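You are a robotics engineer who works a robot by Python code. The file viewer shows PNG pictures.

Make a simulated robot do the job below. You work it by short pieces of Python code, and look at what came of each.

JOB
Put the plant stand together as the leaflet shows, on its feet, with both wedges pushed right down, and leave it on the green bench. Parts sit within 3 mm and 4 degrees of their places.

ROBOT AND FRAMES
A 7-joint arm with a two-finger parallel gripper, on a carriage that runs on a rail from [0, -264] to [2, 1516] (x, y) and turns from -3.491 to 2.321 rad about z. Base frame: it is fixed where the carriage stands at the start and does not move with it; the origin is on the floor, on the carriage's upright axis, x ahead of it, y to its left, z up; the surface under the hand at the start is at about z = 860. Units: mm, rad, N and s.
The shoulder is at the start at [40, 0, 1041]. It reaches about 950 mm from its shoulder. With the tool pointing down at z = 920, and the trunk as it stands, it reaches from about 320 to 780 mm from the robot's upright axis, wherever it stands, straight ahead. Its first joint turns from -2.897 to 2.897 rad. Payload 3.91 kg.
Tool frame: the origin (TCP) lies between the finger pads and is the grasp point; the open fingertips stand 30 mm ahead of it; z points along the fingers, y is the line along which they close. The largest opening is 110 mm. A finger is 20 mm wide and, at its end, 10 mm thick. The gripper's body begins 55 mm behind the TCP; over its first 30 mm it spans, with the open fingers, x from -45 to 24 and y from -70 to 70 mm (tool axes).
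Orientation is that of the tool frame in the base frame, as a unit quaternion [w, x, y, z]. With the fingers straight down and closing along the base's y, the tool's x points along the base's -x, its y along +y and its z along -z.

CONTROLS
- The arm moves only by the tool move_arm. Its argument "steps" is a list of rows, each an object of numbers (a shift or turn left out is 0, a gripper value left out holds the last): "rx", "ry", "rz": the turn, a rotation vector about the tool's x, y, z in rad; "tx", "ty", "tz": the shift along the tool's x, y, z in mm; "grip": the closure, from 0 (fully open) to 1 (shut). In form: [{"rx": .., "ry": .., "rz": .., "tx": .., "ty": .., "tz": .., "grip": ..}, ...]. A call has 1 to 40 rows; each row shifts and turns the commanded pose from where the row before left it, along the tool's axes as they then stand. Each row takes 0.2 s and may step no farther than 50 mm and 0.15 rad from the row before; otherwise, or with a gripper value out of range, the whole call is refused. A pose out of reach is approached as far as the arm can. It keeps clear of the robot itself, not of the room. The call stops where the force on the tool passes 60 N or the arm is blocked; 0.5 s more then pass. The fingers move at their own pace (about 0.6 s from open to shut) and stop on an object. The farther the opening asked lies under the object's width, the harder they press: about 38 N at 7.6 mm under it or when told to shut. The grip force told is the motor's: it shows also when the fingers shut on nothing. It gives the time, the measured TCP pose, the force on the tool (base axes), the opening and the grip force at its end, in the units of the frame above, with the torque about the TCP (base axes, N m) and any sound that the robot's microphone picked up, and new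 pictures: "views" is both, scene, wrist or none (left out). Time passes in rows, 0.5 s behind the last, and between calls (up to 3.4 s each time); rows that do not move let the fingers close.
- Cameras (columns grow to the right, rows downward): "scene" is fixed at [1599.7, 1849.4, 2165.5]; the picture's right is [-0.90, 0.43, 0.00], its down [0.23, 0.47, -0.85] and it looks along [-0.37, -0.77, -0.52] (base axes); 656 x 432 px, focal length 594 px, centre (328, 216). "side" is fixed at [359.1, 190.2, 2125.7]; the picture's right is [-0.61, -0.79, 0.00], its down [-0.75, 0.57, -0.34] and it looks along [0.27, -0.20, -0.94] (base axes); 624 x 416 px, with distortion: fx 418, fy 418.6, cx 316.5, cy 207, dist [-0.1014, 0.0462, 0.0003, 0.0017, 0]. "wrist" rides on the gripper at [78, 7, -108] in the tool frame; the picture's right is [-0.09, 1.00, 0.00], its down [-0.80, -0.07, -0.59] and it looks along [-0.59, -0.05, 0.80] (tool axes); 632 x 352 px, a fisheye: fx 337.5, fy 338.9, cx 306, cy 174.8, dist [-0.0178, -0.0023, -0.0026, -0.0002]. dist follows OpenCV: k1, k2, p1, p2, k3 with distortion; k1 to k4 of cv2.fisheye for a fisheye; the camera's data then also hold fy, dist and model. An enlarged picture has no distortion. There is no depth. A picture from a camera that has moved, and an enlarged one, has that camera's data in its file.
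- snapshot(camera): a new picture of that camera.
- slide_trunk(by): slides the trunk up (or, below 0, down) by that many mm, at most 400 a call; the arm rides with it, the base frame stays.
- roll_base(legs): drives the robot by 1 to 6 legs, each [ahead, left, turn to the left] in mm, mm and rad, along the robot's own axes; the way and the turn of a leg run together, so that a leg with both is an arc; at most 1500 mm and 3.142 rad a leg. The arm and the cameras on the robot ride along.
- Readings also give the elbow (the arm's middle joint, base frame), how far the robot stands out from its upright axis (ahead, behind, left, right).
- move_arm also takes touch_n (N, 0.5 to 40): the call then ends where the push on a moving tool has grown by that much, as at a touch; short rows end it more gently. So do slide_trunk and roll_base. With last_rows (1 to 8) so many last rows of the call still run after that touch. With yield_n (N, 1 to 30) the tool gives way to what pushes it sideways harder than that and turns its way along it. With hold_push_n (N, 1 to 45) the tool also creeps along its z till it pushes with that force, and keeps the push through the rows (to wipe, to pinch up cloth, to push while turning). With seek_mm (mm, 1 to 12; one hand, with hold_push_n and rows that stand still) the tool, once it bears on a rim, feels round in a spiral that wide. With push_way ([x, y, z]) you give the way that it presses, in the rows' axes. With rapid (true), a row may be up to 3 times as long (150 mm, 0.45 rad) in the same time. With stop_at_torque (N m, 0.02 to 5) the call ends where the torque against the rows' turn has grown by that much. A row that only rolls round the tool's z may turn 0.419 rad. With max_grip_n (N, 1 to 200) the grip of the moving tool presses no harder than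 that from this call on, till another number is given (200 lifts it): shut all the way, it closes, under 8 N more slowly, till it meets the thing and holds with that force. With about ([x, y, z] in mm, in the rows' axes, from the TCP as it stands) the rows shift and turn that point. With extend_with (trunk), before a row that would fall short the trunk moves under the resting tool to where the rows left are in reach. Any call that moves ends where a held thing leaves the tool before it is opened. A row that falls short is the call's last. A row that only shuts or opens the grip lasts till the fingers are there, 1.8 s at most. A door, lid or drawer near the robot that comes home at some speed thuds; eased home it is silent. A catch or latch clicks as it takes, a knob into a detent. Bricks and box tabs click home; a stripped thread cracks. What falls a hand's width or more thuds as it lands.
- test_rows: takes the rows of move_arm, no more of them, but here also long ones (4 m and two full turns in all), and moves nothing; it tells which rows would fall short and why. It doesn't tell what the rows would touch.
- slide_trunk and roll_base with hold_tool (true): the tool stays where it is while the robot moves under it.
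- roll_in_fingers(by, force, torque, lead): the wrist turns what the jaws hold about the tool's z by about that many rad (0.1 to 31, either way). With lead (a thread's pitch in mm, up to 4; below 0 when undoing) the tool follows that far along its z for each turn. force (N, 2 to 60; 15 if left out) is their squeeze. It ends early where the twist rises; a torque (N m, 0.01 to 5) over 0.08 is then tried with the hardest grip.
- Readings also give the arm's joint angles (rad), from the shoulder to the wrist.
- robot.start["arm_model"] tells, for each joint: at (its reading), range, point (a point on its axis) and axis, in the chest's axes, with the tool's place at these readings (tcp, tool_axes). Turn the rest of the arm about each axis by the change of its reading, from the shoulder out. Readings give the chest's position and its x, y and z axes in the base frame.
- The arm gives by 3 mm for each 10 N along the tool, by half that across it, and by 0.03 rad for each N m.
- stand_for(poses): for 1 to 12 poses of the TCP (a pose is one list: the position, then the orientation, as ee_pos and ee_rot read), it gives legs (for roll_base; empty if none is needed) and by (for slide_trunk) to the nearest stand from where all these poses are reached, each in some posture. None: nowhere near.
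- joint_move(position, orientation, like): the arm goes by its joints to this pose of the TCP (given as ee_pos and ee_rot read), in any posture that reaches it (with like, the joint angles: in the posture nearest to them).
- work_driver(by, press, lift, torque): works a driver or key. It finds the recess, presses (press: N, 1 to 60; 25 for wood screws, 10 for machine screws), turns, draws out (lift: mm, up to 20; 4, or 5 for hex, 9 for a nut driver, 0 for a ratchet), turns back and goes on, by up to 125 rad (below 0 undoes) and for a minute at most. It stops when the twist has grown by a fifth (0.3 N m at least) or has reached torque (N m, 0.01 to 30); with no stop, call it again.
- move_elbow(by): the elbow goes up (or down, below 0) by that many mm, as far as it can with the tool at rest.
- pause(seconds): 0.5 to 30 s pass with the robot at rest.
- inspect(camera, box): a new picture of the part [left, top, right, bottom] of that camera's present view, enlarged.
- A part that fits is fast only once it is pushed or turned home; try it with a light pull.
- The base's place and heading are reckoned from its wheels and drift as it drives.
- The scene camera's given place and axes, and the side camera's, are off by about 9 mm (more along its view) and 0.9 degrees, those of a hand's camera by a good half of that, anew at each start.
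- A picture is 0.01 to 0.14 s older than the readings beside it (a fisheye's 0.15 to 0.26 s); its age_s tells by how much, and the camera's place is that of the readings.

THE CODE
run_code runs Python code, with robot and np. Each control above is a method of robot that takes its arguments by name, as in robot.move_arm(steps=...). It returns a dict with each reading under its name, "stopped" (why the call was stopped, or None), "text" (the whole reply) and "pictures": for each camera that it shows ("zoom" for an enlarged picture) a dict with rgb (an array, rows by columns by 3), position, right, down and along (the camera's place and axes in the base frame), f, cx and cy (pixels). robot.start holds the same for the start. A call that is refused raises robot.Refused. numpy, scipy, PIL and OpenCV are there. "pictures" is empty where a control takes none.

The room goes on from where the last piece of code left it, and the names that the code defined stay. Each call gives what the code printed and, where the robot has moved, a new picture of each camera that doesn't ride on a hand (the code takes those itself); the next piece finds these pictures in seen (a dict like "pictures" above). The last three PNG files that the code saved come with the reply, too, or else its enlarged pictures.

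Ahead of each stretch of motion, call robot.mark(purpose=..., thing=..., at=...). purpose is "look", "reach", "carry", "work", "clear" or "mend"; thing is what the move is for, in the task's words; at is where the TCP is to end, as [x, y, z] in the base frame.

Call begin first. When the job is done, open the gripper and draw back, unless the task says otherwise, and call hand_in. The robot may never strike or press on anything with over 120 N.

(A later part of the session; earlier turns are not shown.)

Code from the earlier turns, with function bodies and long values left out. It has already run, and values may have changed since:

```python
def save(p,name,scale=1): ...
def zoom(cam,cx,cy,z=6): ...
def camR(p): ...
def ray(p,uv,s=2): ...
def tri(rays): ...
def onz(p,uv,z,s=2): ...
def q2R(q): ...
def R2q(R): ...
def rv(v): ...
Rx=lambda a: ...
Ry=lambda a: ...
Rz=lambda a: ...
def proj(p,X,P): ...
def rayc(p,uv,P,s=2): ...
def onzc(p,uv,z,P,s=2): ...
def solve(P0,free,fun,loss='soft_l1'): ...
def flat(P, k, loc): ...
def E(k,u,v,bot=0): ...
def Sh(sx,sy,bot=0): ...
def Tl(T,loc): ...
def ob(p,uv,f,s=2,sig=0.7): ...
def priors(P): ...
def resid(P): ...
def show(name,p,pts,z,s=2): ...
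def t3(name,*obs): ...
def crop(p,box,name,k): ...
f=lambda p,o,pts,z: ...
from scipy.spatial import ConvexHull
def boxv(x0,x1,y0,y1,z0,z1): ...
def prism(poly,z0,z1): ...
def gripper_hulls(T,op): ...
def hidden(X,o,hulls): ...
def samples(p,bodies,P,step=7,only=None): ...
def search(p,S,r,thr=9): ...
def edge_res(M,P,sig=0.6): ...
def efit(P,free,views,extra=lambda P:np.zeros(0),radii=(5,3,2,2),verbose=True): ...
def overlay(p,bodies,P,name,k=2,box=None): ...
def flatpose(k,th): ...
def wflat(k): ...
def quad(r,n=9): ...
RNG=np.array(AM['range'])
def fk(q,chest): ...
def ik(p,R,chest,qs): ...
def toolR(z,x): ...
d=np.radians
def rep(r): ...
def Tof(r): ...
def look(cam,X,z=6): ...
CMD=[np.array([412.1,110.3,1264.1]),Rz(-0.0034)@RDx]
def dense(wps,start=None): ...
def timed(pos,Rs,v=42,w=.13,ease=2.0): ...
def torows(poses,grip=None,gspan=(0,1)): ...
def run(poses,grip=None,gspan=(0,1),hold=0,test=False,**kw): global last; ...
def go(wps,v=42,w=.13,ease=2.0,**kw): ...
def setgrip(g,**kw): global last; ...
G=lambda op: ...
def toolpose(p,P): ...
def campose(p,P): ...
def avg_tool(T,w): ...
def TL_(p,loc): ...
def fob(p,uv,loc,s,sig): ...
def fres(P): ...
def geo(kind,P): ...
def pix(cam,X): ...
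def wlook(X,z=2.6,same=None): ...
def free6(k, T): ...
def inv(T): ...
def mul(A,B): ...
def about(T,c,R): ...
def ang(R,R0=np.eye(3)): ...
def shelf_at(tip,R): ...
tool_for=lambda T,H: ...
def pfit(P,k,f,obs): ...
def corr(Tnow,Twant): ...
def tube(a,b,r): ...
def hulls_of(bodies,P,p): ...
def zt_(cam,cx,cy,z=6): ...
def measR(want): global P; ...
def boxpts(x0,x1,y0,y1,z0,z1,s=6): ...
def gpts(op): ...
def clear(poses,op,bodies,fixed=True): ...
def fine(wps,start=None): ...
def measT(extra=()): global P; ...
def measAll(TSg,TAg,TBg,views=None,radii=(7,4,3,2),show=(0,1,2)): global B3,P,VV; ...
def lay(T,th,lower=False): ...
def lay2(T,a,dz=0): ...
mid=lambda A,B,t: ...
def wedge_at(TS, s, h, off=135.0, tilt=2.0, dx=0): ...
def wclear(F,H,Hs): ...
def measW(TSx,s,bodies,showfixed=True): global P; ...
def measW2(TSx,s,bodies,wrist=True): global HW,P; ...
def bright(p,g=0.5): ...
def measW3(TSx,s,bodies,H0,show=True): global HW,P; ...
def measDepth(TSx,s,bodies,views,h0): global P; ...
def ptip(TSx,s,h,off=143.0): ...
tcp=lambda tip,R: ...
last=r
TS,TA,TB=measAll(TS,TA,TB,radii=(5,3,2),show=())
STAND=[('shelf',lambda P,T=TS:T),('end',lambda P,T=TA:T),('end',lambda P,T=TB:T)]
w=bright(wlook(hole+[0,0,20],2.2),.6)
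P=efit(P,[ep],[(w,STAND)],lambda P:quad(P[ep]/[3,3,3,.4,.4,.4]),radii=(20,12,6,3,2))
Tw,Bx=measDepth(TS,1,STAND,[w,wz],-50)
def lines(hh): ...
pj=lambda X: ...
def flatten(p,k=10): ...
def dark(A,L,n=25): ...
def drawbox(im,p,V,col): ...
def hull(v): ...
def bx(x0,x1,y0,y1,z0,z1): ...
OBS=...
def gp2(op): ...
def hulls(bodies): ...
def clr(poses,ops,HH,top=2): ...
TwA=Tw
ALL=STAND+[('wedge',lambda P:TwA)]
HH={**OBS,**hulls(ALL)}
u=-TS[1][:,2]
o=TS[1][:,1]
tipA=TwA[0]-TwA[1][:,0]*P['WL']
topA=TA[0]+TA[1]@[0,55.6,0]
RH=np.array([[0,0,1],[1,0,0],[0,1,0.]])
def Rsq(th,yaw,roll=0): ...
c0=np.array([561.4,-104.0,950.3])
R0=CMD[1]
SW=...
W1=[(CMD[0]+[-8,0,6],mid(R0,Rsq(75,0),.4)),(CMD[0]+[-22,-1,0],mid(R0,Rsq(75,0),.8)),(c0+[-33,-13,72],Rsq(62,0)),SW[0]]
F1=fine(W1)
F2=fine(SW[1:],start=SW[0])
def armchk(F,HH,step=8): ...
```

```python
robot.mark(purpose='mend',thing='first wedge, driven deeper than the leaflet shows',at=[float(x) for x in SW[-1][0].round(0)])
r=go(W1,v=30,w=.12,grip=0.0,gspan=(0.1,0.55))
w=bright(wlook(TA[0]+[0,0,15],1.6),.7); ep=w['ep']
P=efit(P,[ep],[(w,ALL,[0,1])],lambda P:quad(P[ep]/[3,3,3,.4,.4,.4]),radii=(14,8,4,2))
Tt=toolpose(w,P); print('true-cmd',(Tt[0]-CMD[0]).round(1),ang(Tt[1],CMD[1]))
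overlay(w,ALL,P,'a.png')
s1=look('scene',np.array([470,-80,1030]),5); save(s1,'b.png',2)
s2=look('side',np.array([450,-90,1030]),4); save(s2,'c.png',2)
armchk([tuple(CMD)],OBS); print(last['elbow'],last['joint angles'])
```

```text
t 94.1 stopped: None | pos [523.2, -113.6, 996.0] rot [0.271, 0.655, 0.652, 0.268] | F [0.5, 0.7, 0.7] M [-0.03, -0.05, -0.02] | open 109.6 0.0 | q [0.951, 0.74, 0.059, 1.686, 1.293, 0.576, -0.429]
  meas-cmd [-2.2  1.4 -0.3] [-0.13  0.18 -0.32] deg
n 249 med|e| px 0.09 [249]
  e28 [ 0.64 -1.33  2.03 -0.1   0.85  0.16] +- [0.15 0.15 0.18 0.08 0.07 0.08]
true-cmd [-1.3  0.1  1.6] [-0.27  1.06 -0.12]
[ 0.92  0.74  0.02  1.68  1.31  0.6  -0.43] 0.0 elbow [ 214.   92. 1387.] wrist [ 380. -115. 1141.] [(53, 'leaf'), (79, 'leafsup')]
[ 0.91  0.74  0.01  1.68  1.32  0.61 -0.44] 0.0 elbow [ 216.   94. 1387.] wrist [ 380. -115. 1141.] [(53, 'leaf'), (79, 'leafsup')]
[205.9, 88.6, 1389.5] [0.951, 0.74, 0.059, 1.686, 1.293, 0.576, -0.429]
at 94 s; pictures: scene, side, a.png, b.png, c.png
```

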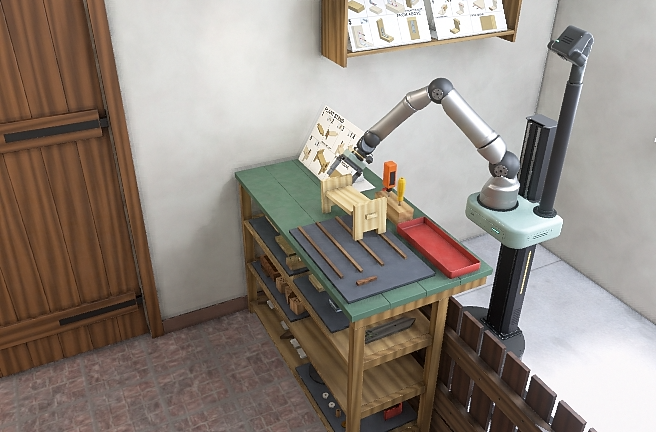

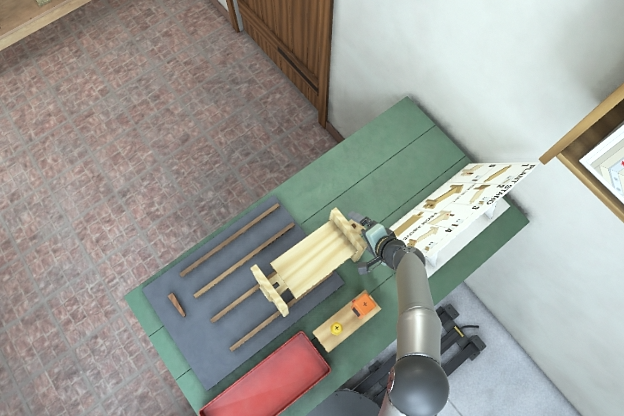

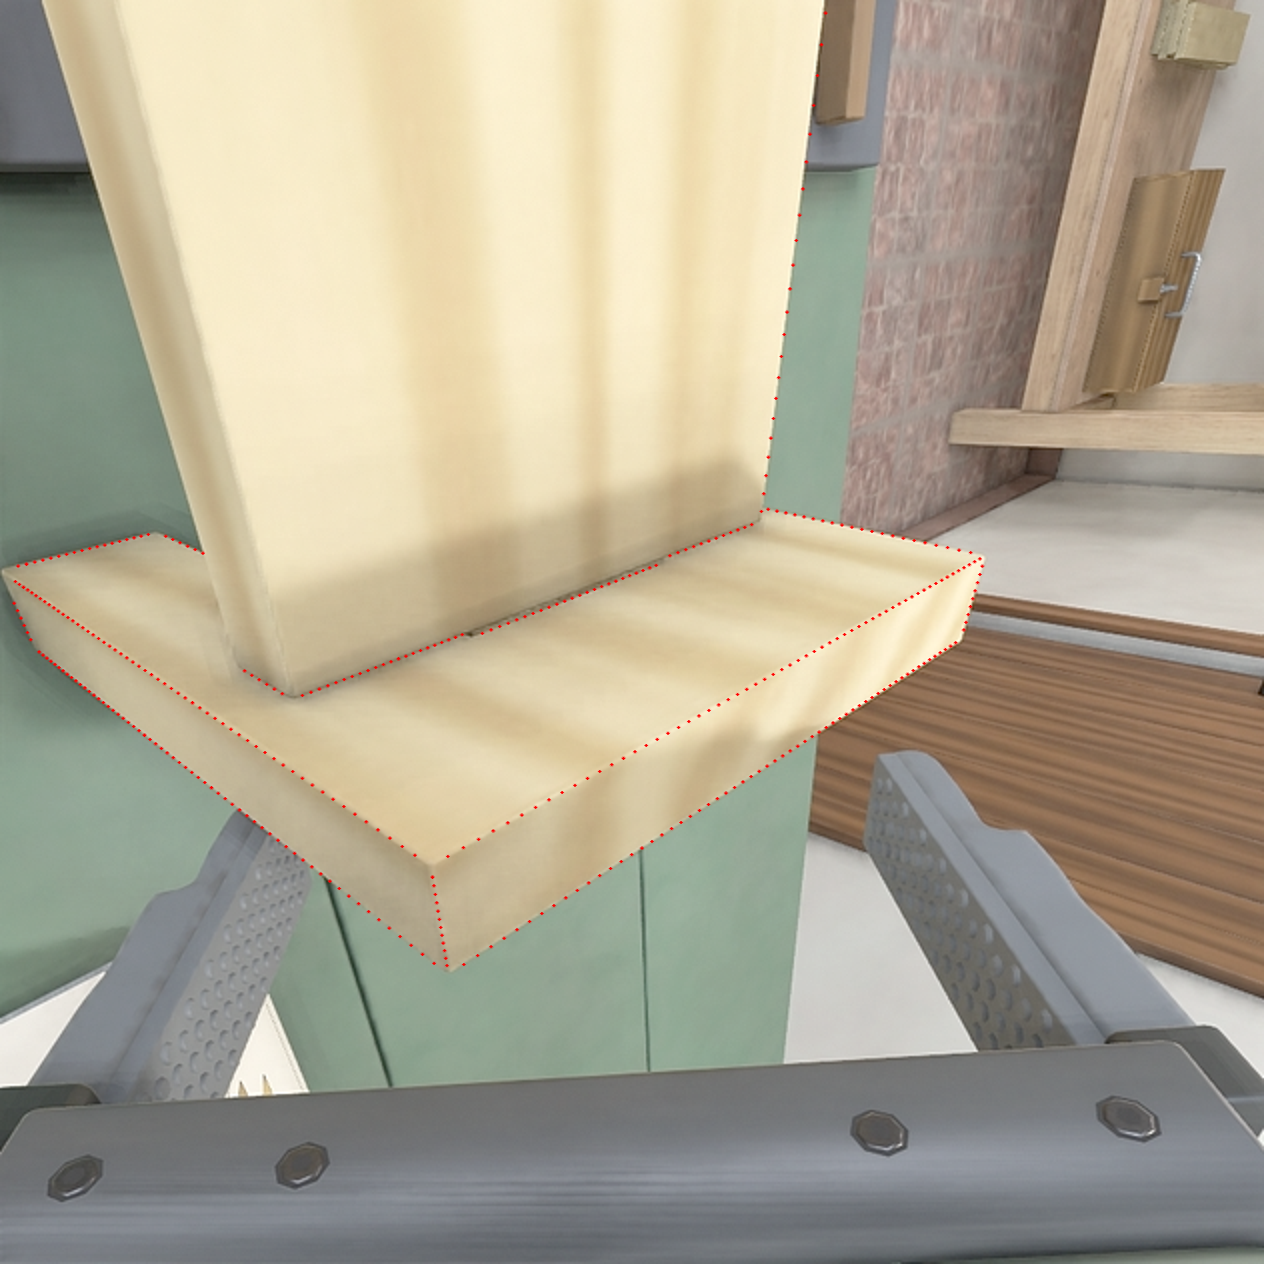

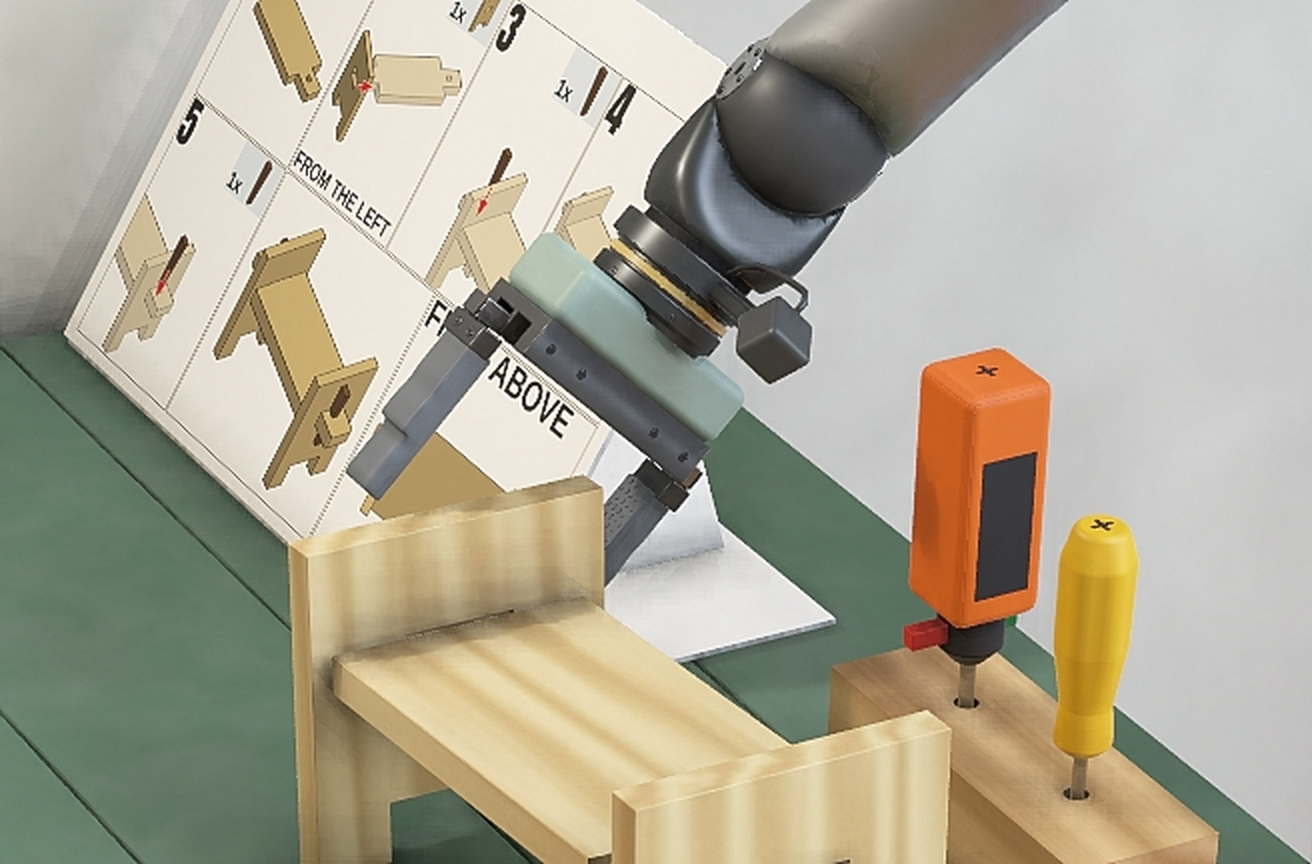

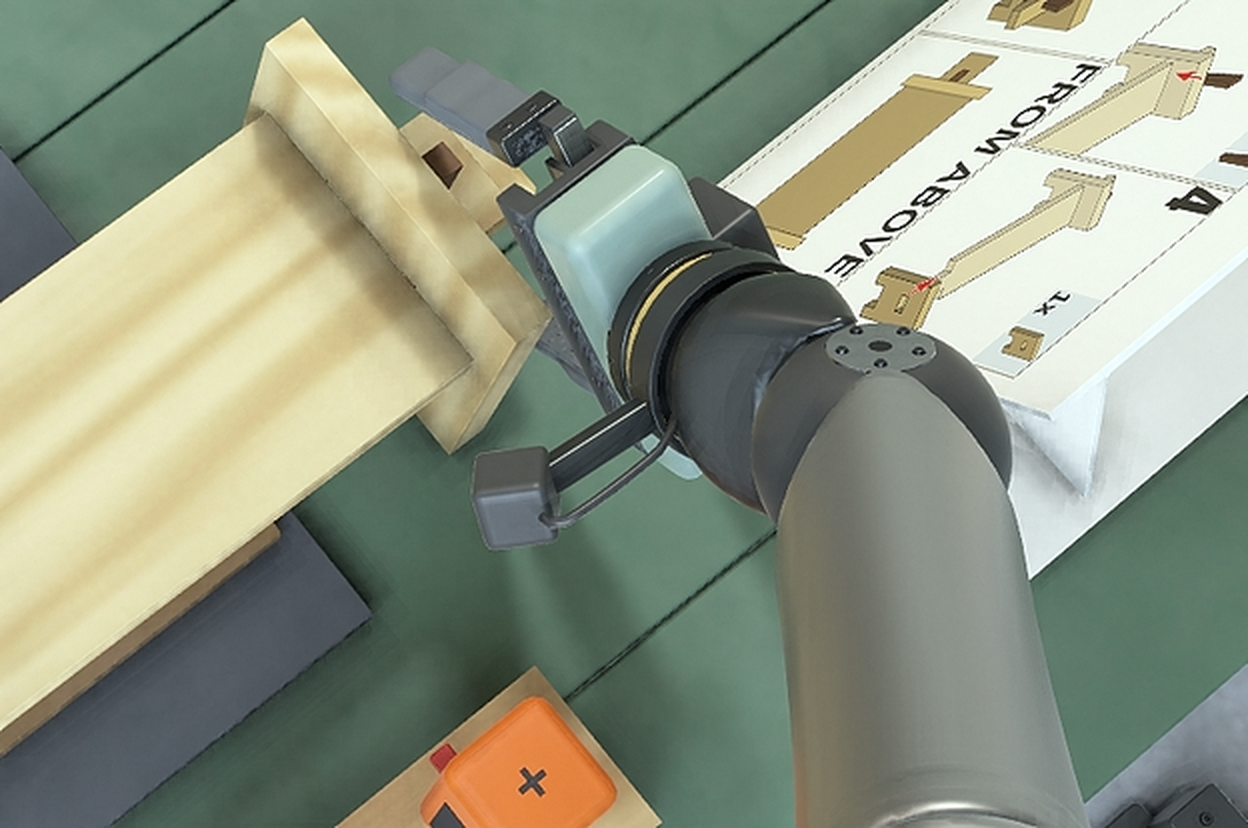

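```python
def T2(a,b): 
    X,e=tri([rayc(s1,a,P),rayc(s2,b,P)]); return X,np.round(e,1)
try:
    for n,a,b in (('cam',(774,340),(514,498)),('driver',(987,370),(532,782)),('ball',(795,130),(883,420))):
        X,e=T2(a,b); print(n,X.round(1),e,'tool',((X-Tt[0])@Tt[1]).round(1))
    for uv in ((537,697),(615,800),(445,775)):
        o_,d_=rayc(s2,uv,P); print('driver corner',(o_+d_*(1083-o_[2])/d_[2]).round(1))
    for uv in ((1050,418),(975,395)):
        o_,d_=rayc(s2,uv,P); print('leaflet corner',[(o_+d_*(z-o_[2])/d_[2]).round(1) for z in (1110,1122,1134)])
except Exception as e: print(e)
```

```text
cam [ 443.5  -30.1 1090.2] [0.1 0.1] tool [  84.2    6.2 -122.8]
driver [ 372.6   21.4 1084.1] [0.1 0.1] tool [ 135.5  -48.9 -167.8]
ball [ 385.8 -122.1 1136.8] [3.6 3.6] tool [  -8.1   -3.2 -195.9]
driver corner [ 391.5    3.2 1083. ]
driver corner [ 352.6    4.5 1083. ]
driver corner [ 390.8   41.2 1083. ]
leaflet corner [array([ 357.8, -174.6, 1110. ]), array([ 357.8, -170.3, 1122. ]), array([ 357.7, -166. , 1134. ])]
leaflet corner [array([ 377.7, -161.1, 1110. ]), array([ 377.4, -157. , 1122. ]), array([ 377.1, -152.8, 1134. ])]
at 94 s; pictures: none, as the robot has not moved
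```

```python
CMD[0]=Tt[0].copy()*.7+.3*np.array(last['ee_pos']); CMD[1]=mid(CMD[1],Tt[1],.5)
SW=[(c0+[-35,-9,30],Rsq(30,0,.5)),(c0+[-32,-7,20],Rsq(20,1,1)),(c0+[-30,-4.5,13.5],Rsq(12,2.3,1.5))]
clr(fine(SW),110,HH,1)
r=go(SW,v=25,w=.09,touch_n=4)
w=bright(wlook(TA[0]+[0,0,15],1.4),.7); ep=w['ep']
P=efit(P,[ep],[(w,ALL,[0,1])],lambda P:quad(P[ep]/[3,3,3,.4,.4,.4]),radii=(14,8,4,2))
Tt=toolpose(w,P); print('true-cmd',(Tt[0]-CMD[0]).round(1),ang(Tt[1],CMD[1]))
overlay(w,ALL,P,'a.png')
s1=look('scene',np.array([470,-80,990]),5); save(s1,'b.png',2)
s2=look('side',np.array([450,-90,990]),4); save(s2,'c.png',2)
```

```text
up [(3.8, 'end1_3', 58), (23.2, 'wedge3_0', 58)]
  lo [(6.2, 'wedge3_0', 57), (7.1, 'end1_2', 57)]
  body [(5.1, 'end1_3', 47), (14.2, 'end1_4', 57)]
  bump [(10.9, 'leaf', 21), (33.2, 'end1_3', 33)]
  wrist [(17.6, 'leaf', 3), (41.1, 'leafsup', 57)]
  cam [(5.4, 'driver', 44), (22.0, 'switch', 55)]
t 96.3 stopped: None | pos [532.8, -107.2, 962.2] rot [0.445, 0.531, 0.564, 0.449] | F [-0.1, -0.7, -0.3] M [-0.01, 0.01, 0.0] | open 109.6 0.1 | q [1.216, 1.011, 0.311, 1.726, 1.878, 0.963, -1.283]
  meas-cmd [ 1.4  1.3 -1.6] [ 0.08 -0.43 -0.01] deg
n 192 med|e| px 0.07 [192]
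  e29 [-1.15 -0.35 -0.43 -0.15  0.61 -0.07] +- [0.29 0.15 0.09 0.1  0.12 0.13]
true-cmd [ 0.7  0.5 -2.3] [-0.11  0.21 -0.12]
at 96 s; pictures: scene, side, a.png, b.png, c.png
```

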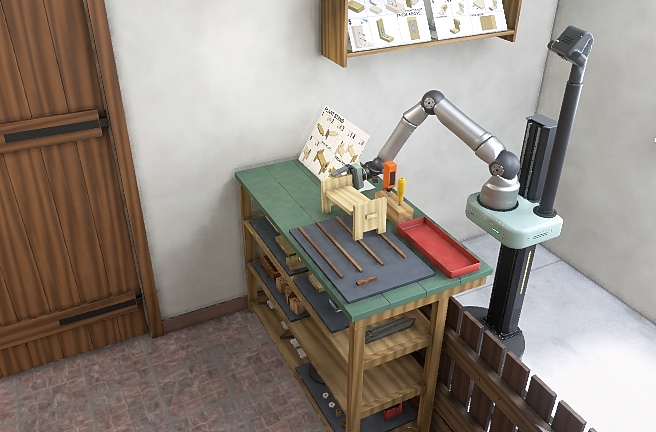

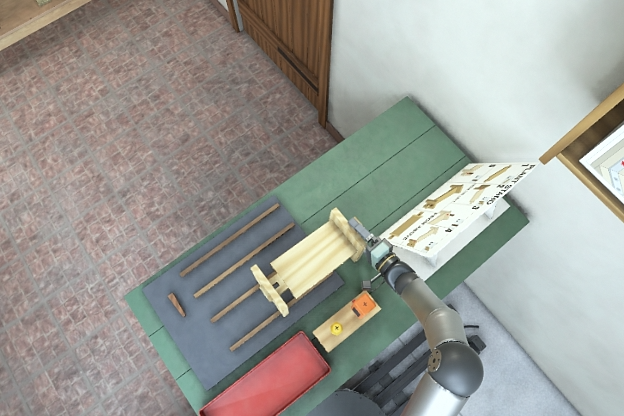

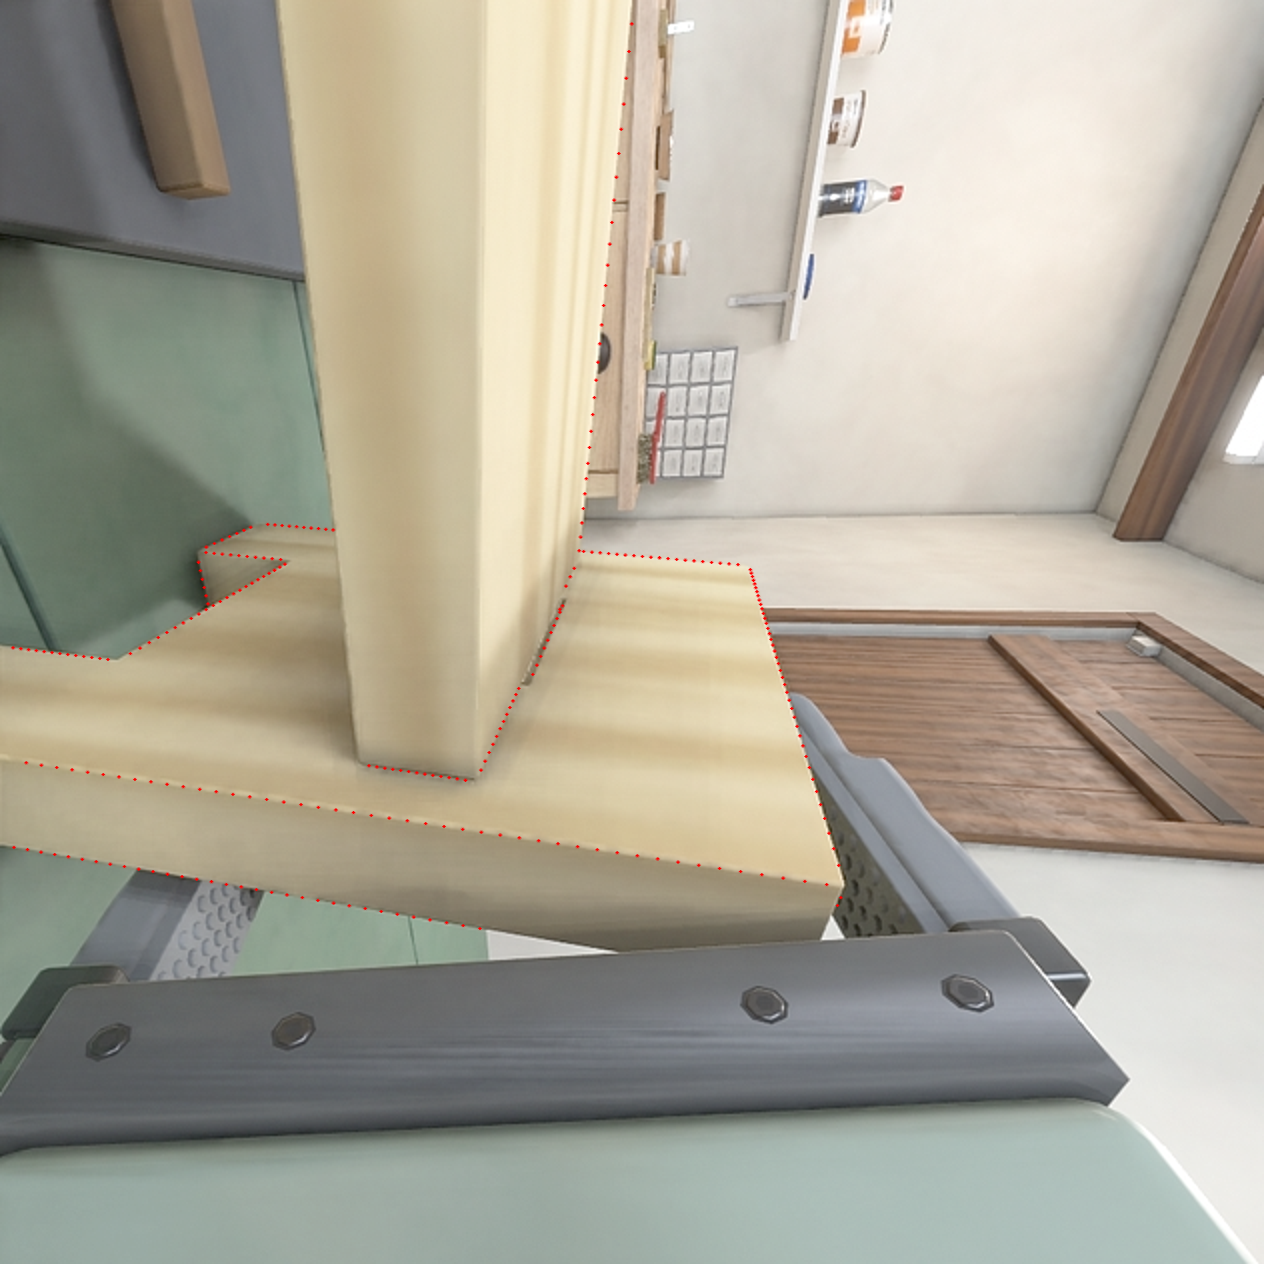

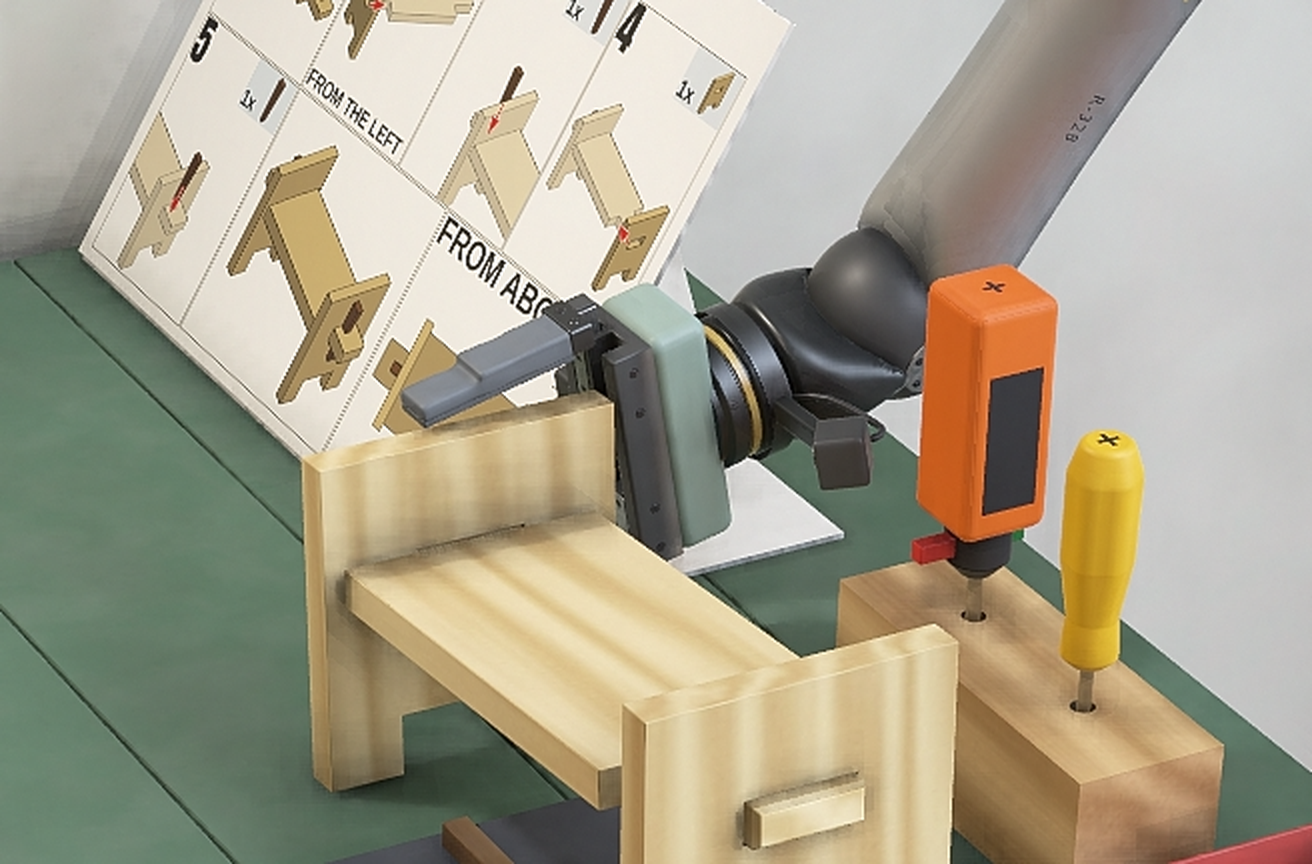

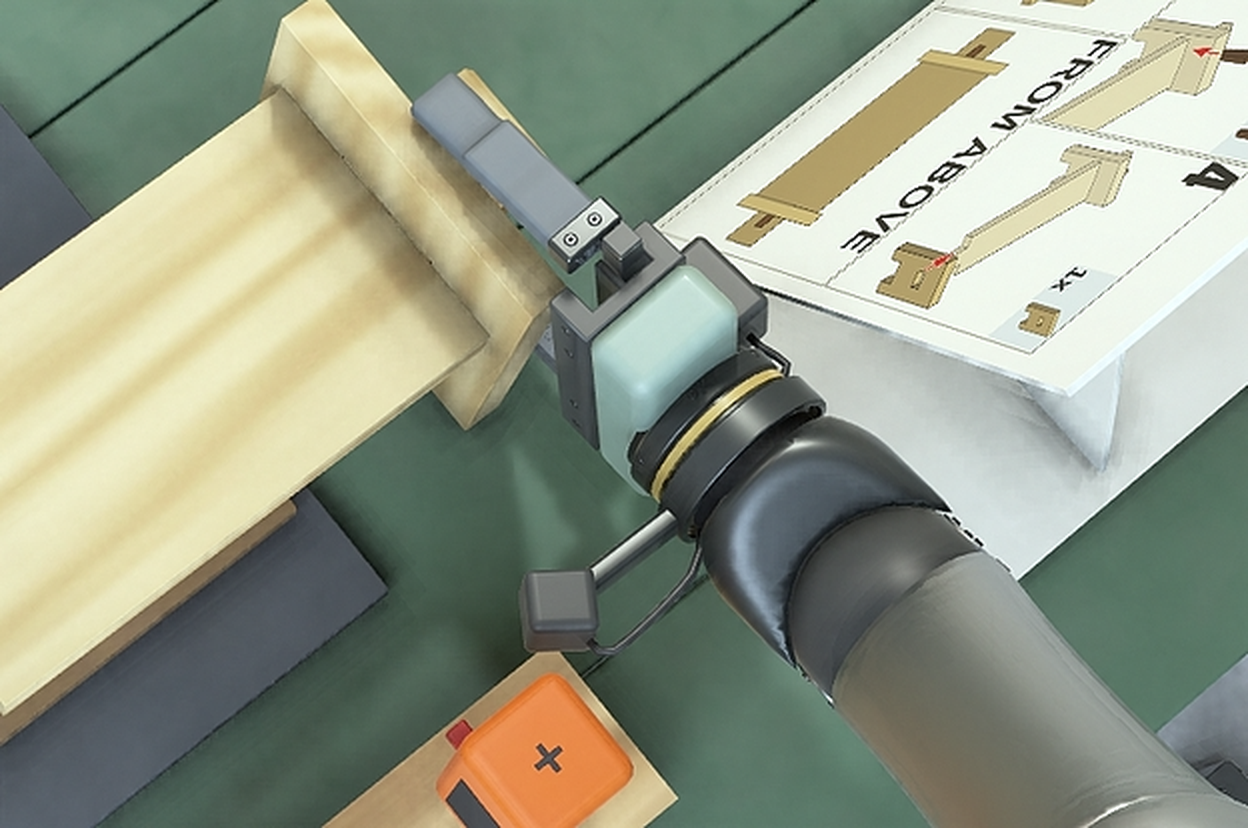

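```python
CMD[0]=Tt[0].copy(); CMD[1]=mid(CMD[1],Tt[1],.6)
SW=[(c0+[-28,-3,9.5],Rsq(6,2.8,1.7)),(c0+[-24,-0.5,8.0],Rsq(2,3,1.7))]
clr(fine(SW),110,HH,1)
r=go(SW,v=20,w=.08,touch_n=4)
w=bright(wlook(TA[0]+[0,0,15],1.4),.7); ep=w['ep']
P=efit(P,[ep],[(w,ALL,[0,1])],lambda P:quad(P[ep]/[3,3,3,.4,.4,.4]),radii=(14,8,4,2))
Tt=toolpose(w,P); print('true-cmd',(Tt[0]-CMD[0]).round(1),ang(Tt[1],CMD[1]))
for nm,yy in (('upper',50),('lower',-50)):
    X=Tt[0]+Tt[1]@[10,yy,30]; l=(X-TS[0])@TS[1]; print(nm,'inboard tip corner at 100 opening: x %.1f off %.1f up %.1f'%(l[0],l[1],-l[2]))
overlay(w,ALL,P,'a.png')
s1=look('scene',np.array([520,-80,970]),6); save(s1,'b.png',2)
s2=look('side',np.array([480,-90,990]),5); save(s2,'c.png',2)
```

```text
up [(1.3, 'end1_3', 0), (20.7, 'wedge3_0', 0)]
  lo [(3.4, 'end1_2', 58), (3.8, 'wedge3_0', 57)]
  body [(5.1, 'end1_3', 0), (8.9, 'end1_4', 58)]
  bump [(11.6, 'leaf', 16), (31.8, 'end1_3', 58)]
  wrist [(18.7, 'leaf', 20), (39.7, 'leafsup', 38)]
  cam [(4.0, 'driver', 58), (18.1, 'block', 57)]
t 97.8 stopped: None | pos [539.0, -104.6, 959.5] rot [0.487, 0.488, 0.525, 0.5] | F [0.1, 0.3, 0.1] M [0.02, -0.01, 0.02] | open 109.6 0.1 | q [1.246, 1.108, 0.353, 1.684, 1.894, 1.114, -1.361]
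  meas-cmd [ 1.6 -0.1  1.2] [ 0.39 -0.46 -0.11] deg
n 136 med|e| px 0.07 [136]
  e30 [-1.7  -0.33 -2.16 -0.25  0.23  0.18] +- [0.32 0.16 0.18 0.14 0.17 0.14]
true-cmd [ 0.1 -0.4 -0.7] [ 0.1  -0.15  0.05]
upper inboard tip corner at 100 opening: x 6.8 off 119.3 up 54.7
lower inboard tip corner at 100 opening: x 3.8 off 131.2 up -44.5
at 98 s; pictures: scene, side, a.png, b.png, c.png
```

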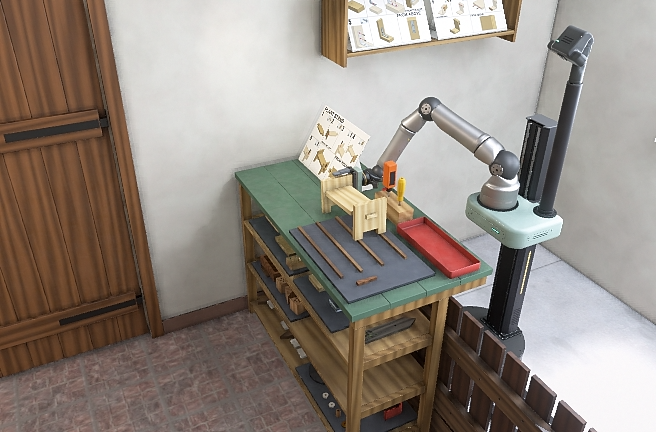

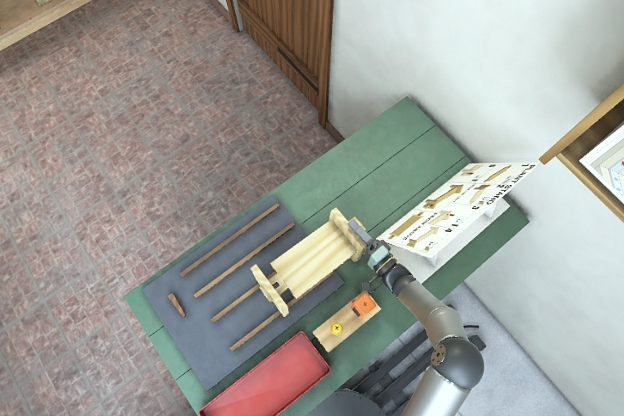

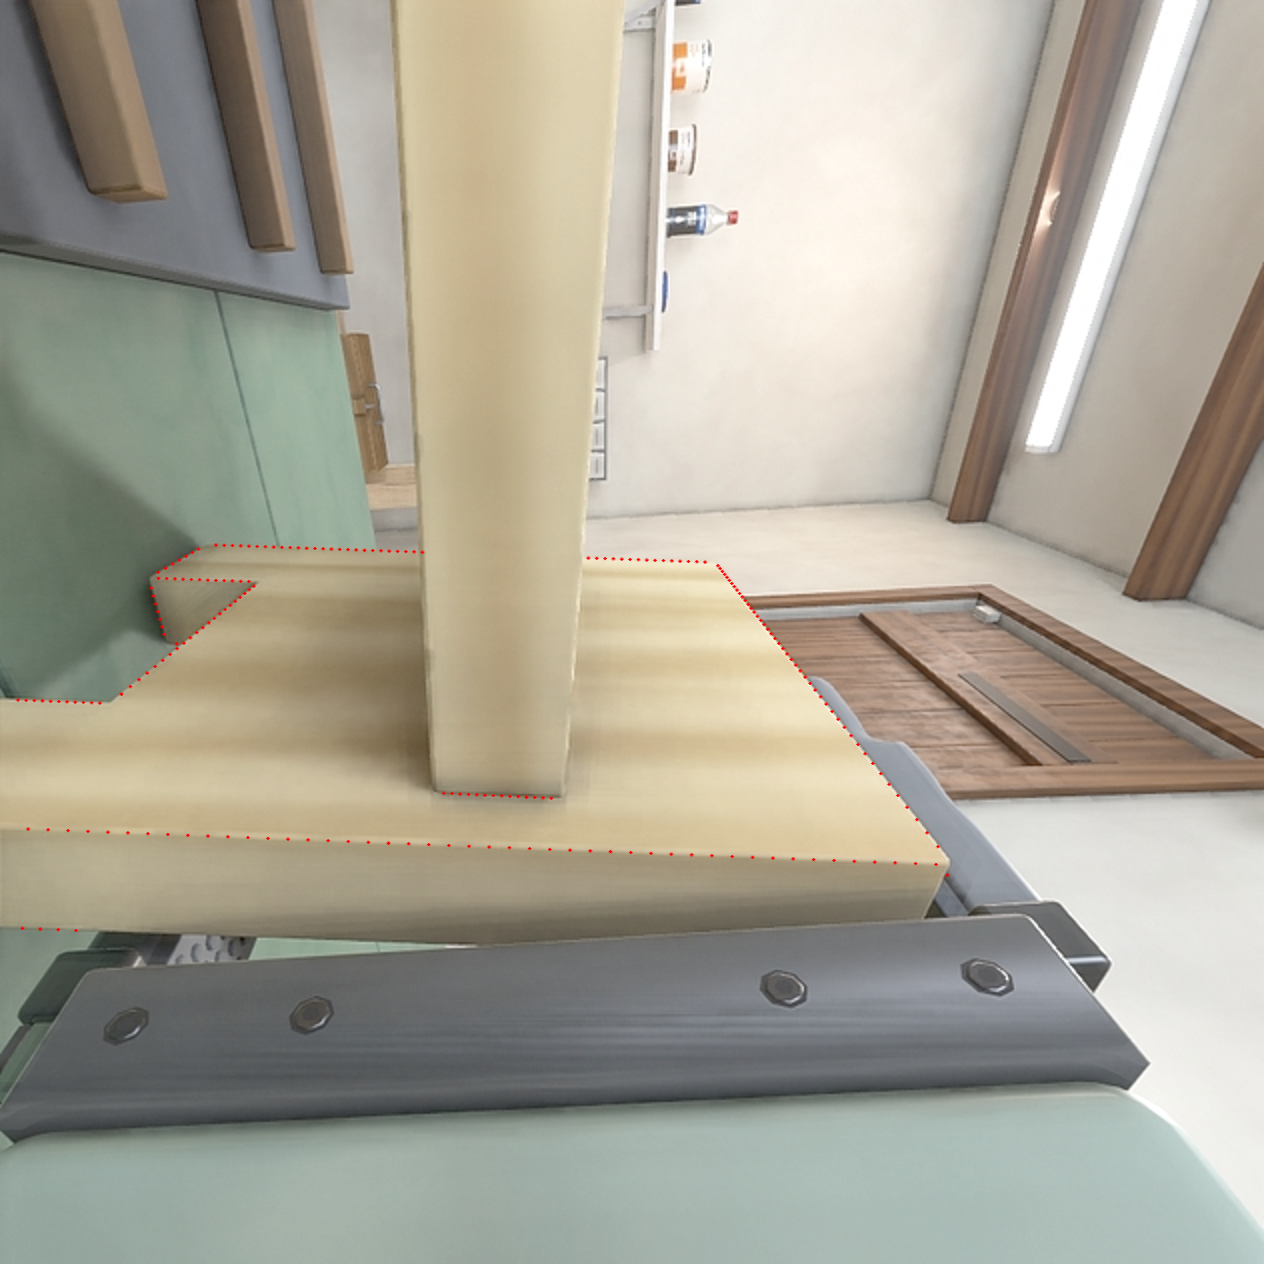

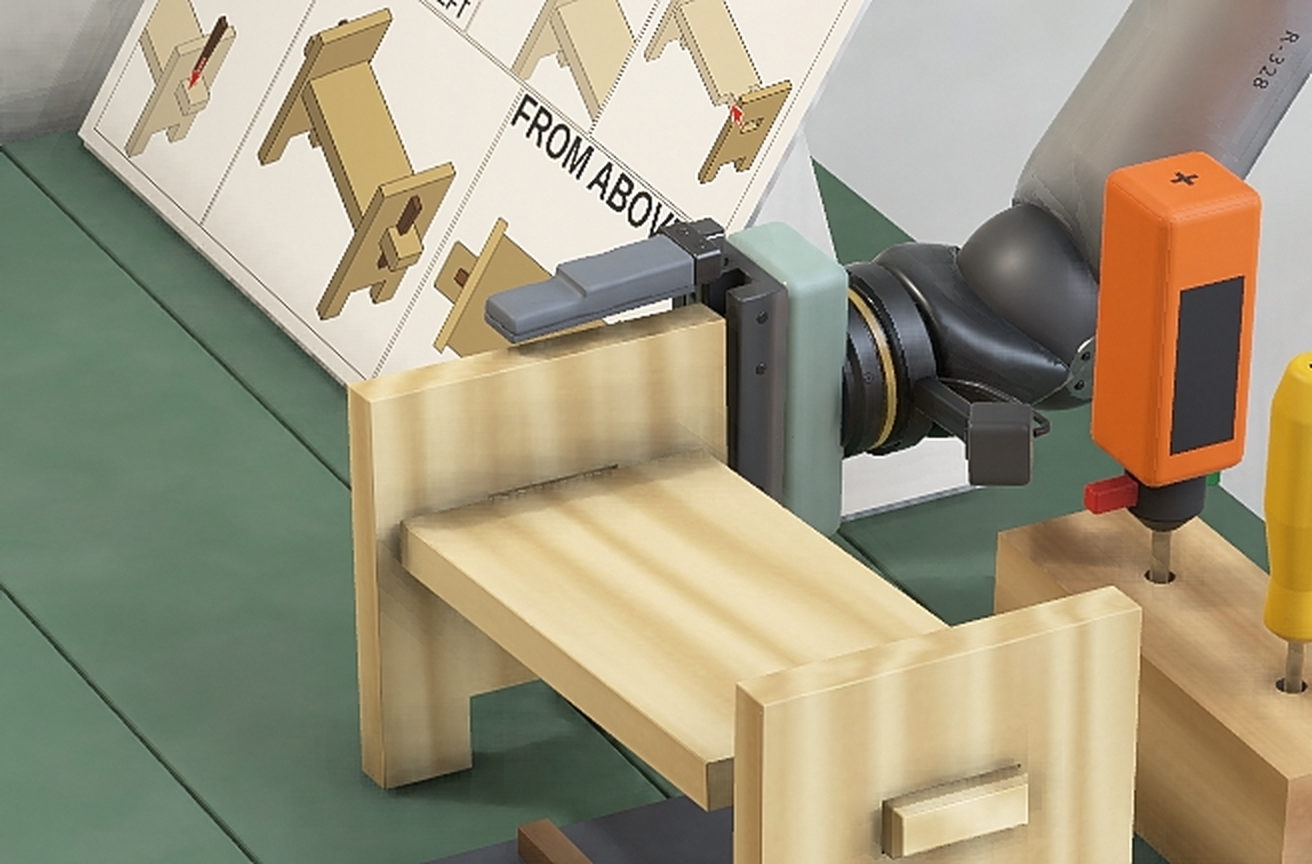

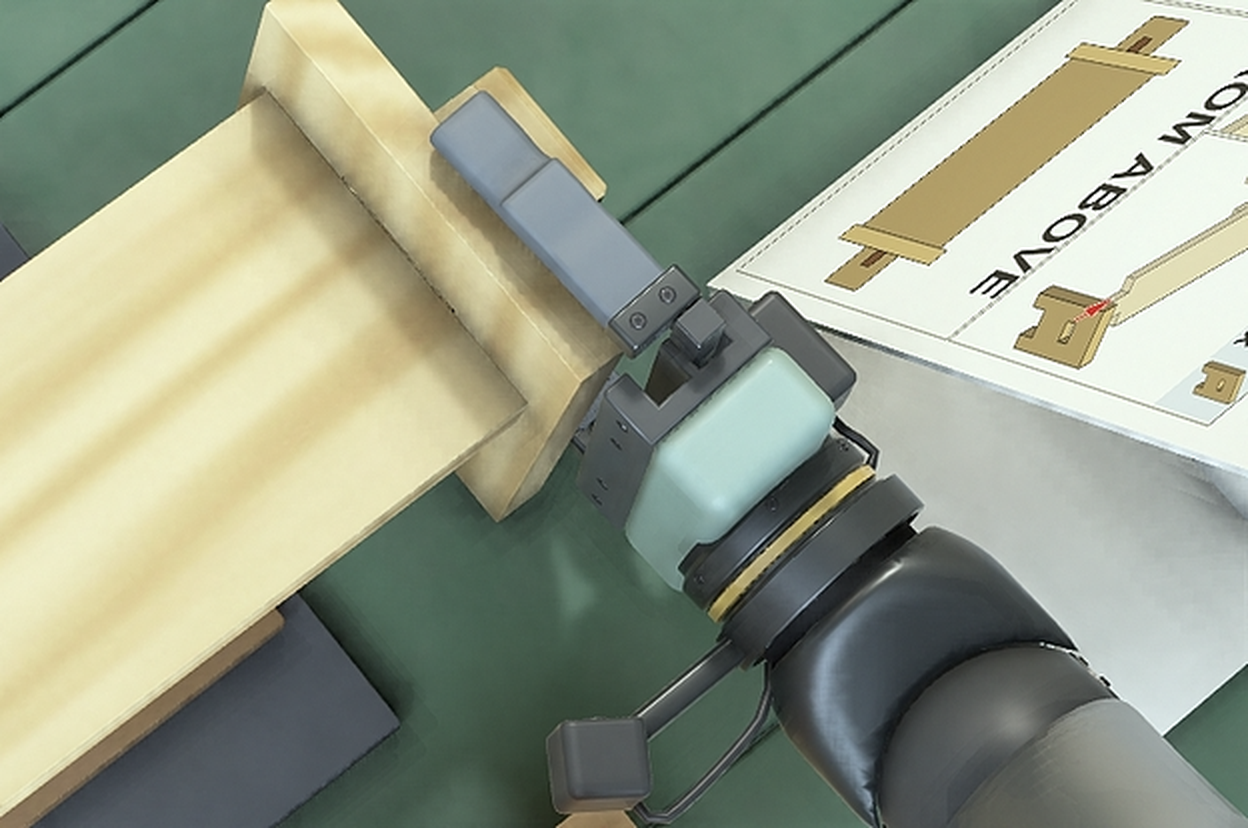

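```python
CMD[0]=Tt[0].copy()
r=run([(CMD[0]+[0,0,.9],CMD[1]),(CMD[0]+[0,0,1.8],CMD[1])],grip=G(98),hold=2)
print(r['text'])
w=bright(wlook(TA[0]+[0,0,15],1.4),.7); ep=w['ep']
P=efit(P,[ep],[(w,ALL,[0,1])],lambda P:quad(P[ep]/[3,3,3,.4,.4,.4]),radii=(14,8,4,2))
Tt=toolpose(w,P); print('true-cmd',(Tt[0]-CMD[0]).round(1),ang(Tt[1],CMD[1]))
def padrep(op):
    for nm,yy in (('upper',op/2),('lower',-op/2)):
        X=Tt[0]+Tt[1]@[10,yy,30]; l=(X-TS[0])@TS[1]; print(nm,'inboard tip corner: x %.1f off %.1f up %.1f'%(l[0],l[1],-l[2]))
padrep(r['opening'])
s1=look('scene',np.array([540,-80,950]),6); save(s1,'b.png',2)
```

```text
t 99.0 stopped: None | pos [538.5, -104.6, 959.9] rot [0.487, 0.487, 0.525, 0.5] | F [0.5, -0.5, 1.0] M [-0.03, -0.05, 0.02] | open 100.9 10.5 | q [1.246, 1.108, 0.354, 1.684, 1.895, 1.115, -1.361]
  meas-cmd [1.  0.3 0.5] [ 0.33 -0.51 -0.04] deg
t: 99.0
ee_pos: [538.5, -104.6, 959.9]
ee_rot: [0.487, 0.487, 0.525, 0.5]
ft_force: [0.5, -0.5, 1.0]
mean force: [0.07, -0.21, 0.62]
wrist_torque: [-0.03, -0.05, 0.02]
opening: 100.9
gripper_force: 10.5
joint angles: [1.246, 1.108, 0.354, 1.684, 1.895, 1.115, -1.361]
elbow: [168.2, -11.5, 1272.1]
joints allow a turn about the tool's z of: [4.363, -1.745]
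trunk travel left (down, up): [-578.0, 12.0]
robot x, y, heading: [1.2, 318.5, 0.008]
stands out: [569.0, 209.0, 1408.0, 793.0]
chest position: [1.2, 318.8, 1132.4]
chest axes: [[1.0, 0.0034, 0.0], [-0.0034, 1.0, 0.0], [0.0, 0.0, 1.0]]
n 136 med|e| px 0.08 [136]
  e31 [-0.04 -0.29 -1.83 -0.27  0.18  0.14] +- [0.31 0.16 0.17 0.13 0.16 0.14]
true-cmd [ 0.8  0.2 -1.3] [ 0.09 -0.33  0.02]
upper inboard tip corner: x 7.5 off 118.9 up 55.7
lower inboard tip corner: x 4.8 off 131.0 up -44.4
at 99 s; pictures: scene, side, b.png
```

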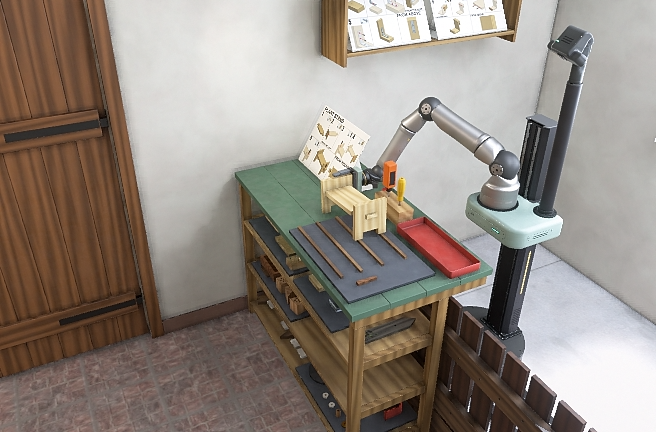

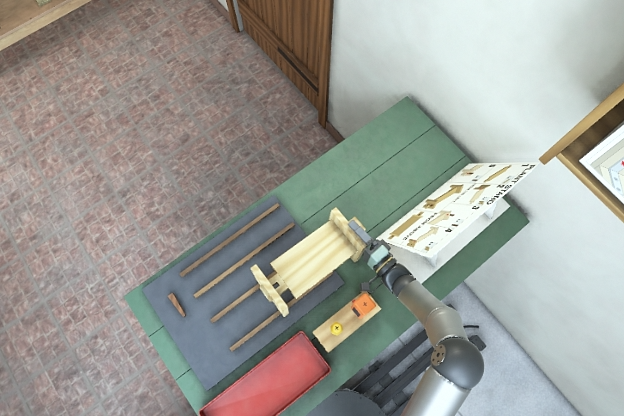

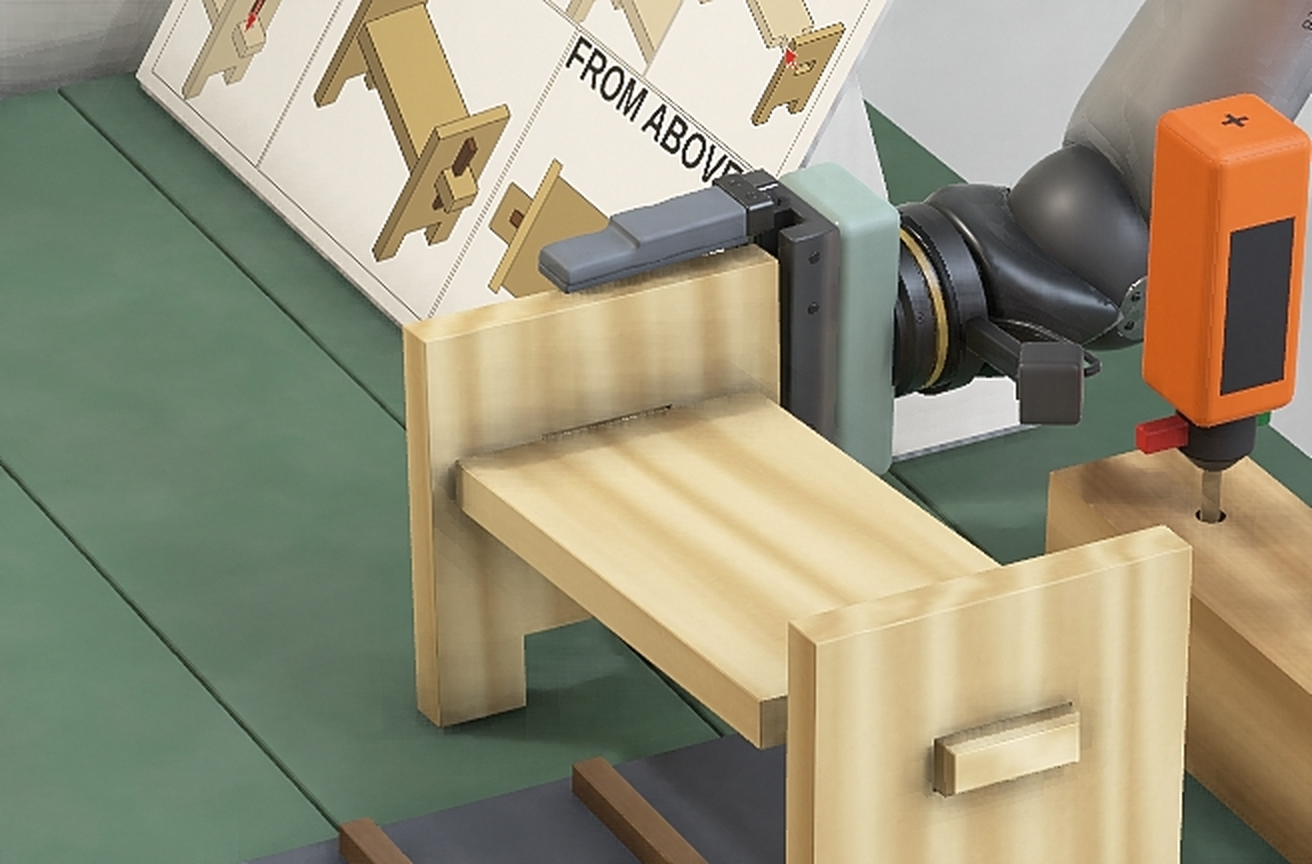

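```python
r=run([(CMD[0]+[0,0,.7],CMD[1]),(CMD[0]+[0,0,1.5],CMD[1])],grip=G(95.4),gspan=(0,0.01),hold=5)
print(r['text'])
```

```text
t 101.8 stopped: None | pos [538.6, -104.7, 963.6] rot [0.487, 0.488, 0.524, 0.5] | F [-0.6, -0.5, 2.5] M [0.09, -0.07, -0.02] | open 96.0 1.4 | q [1.248, 1.103, 0.354, 1.688, 1.895, 1.117, -1.36]
  meas-cmd [1.1 0.2 2.7] [ 0.44 -0.51 -0.16] deg
t: 101.8
ee_pos: [538.6, -104.7, 963.6]
ee_rot: [0.487, 0.488, 0.524, 0.5]
ft_force: [-0.6, -0.5, 2.5]
mean force: [0.06, -0.3, 1.46]
wrist_torque: [0.09, -0.07, -0.02]
opening: 96.0
gripper_force: 1.4
joint angles: [1.248, 1.103, 0.354, 1.688, 1.895, 1.117, -1.36]
elbow: [165.2, -13.8, 1275.8]
joints allow a turn about the tool's z of: [4.363, -1.745]
trunk travel left (down, up): [-578.0, 12.0]
robot x, y, heading: [1.2, 318.5, 0.008]
stands out: [568.0, 209.0, 1408.0, 793.0]
chest position: [1.1, 318.8, 1132.5]
chest axes: [[1.0, 0.0034, 0.0001], [-0.0034, 1.0, -0.0001], [-0.0001, 0.0001, 1.0]]
at 102 s; pictures: scene, side
```

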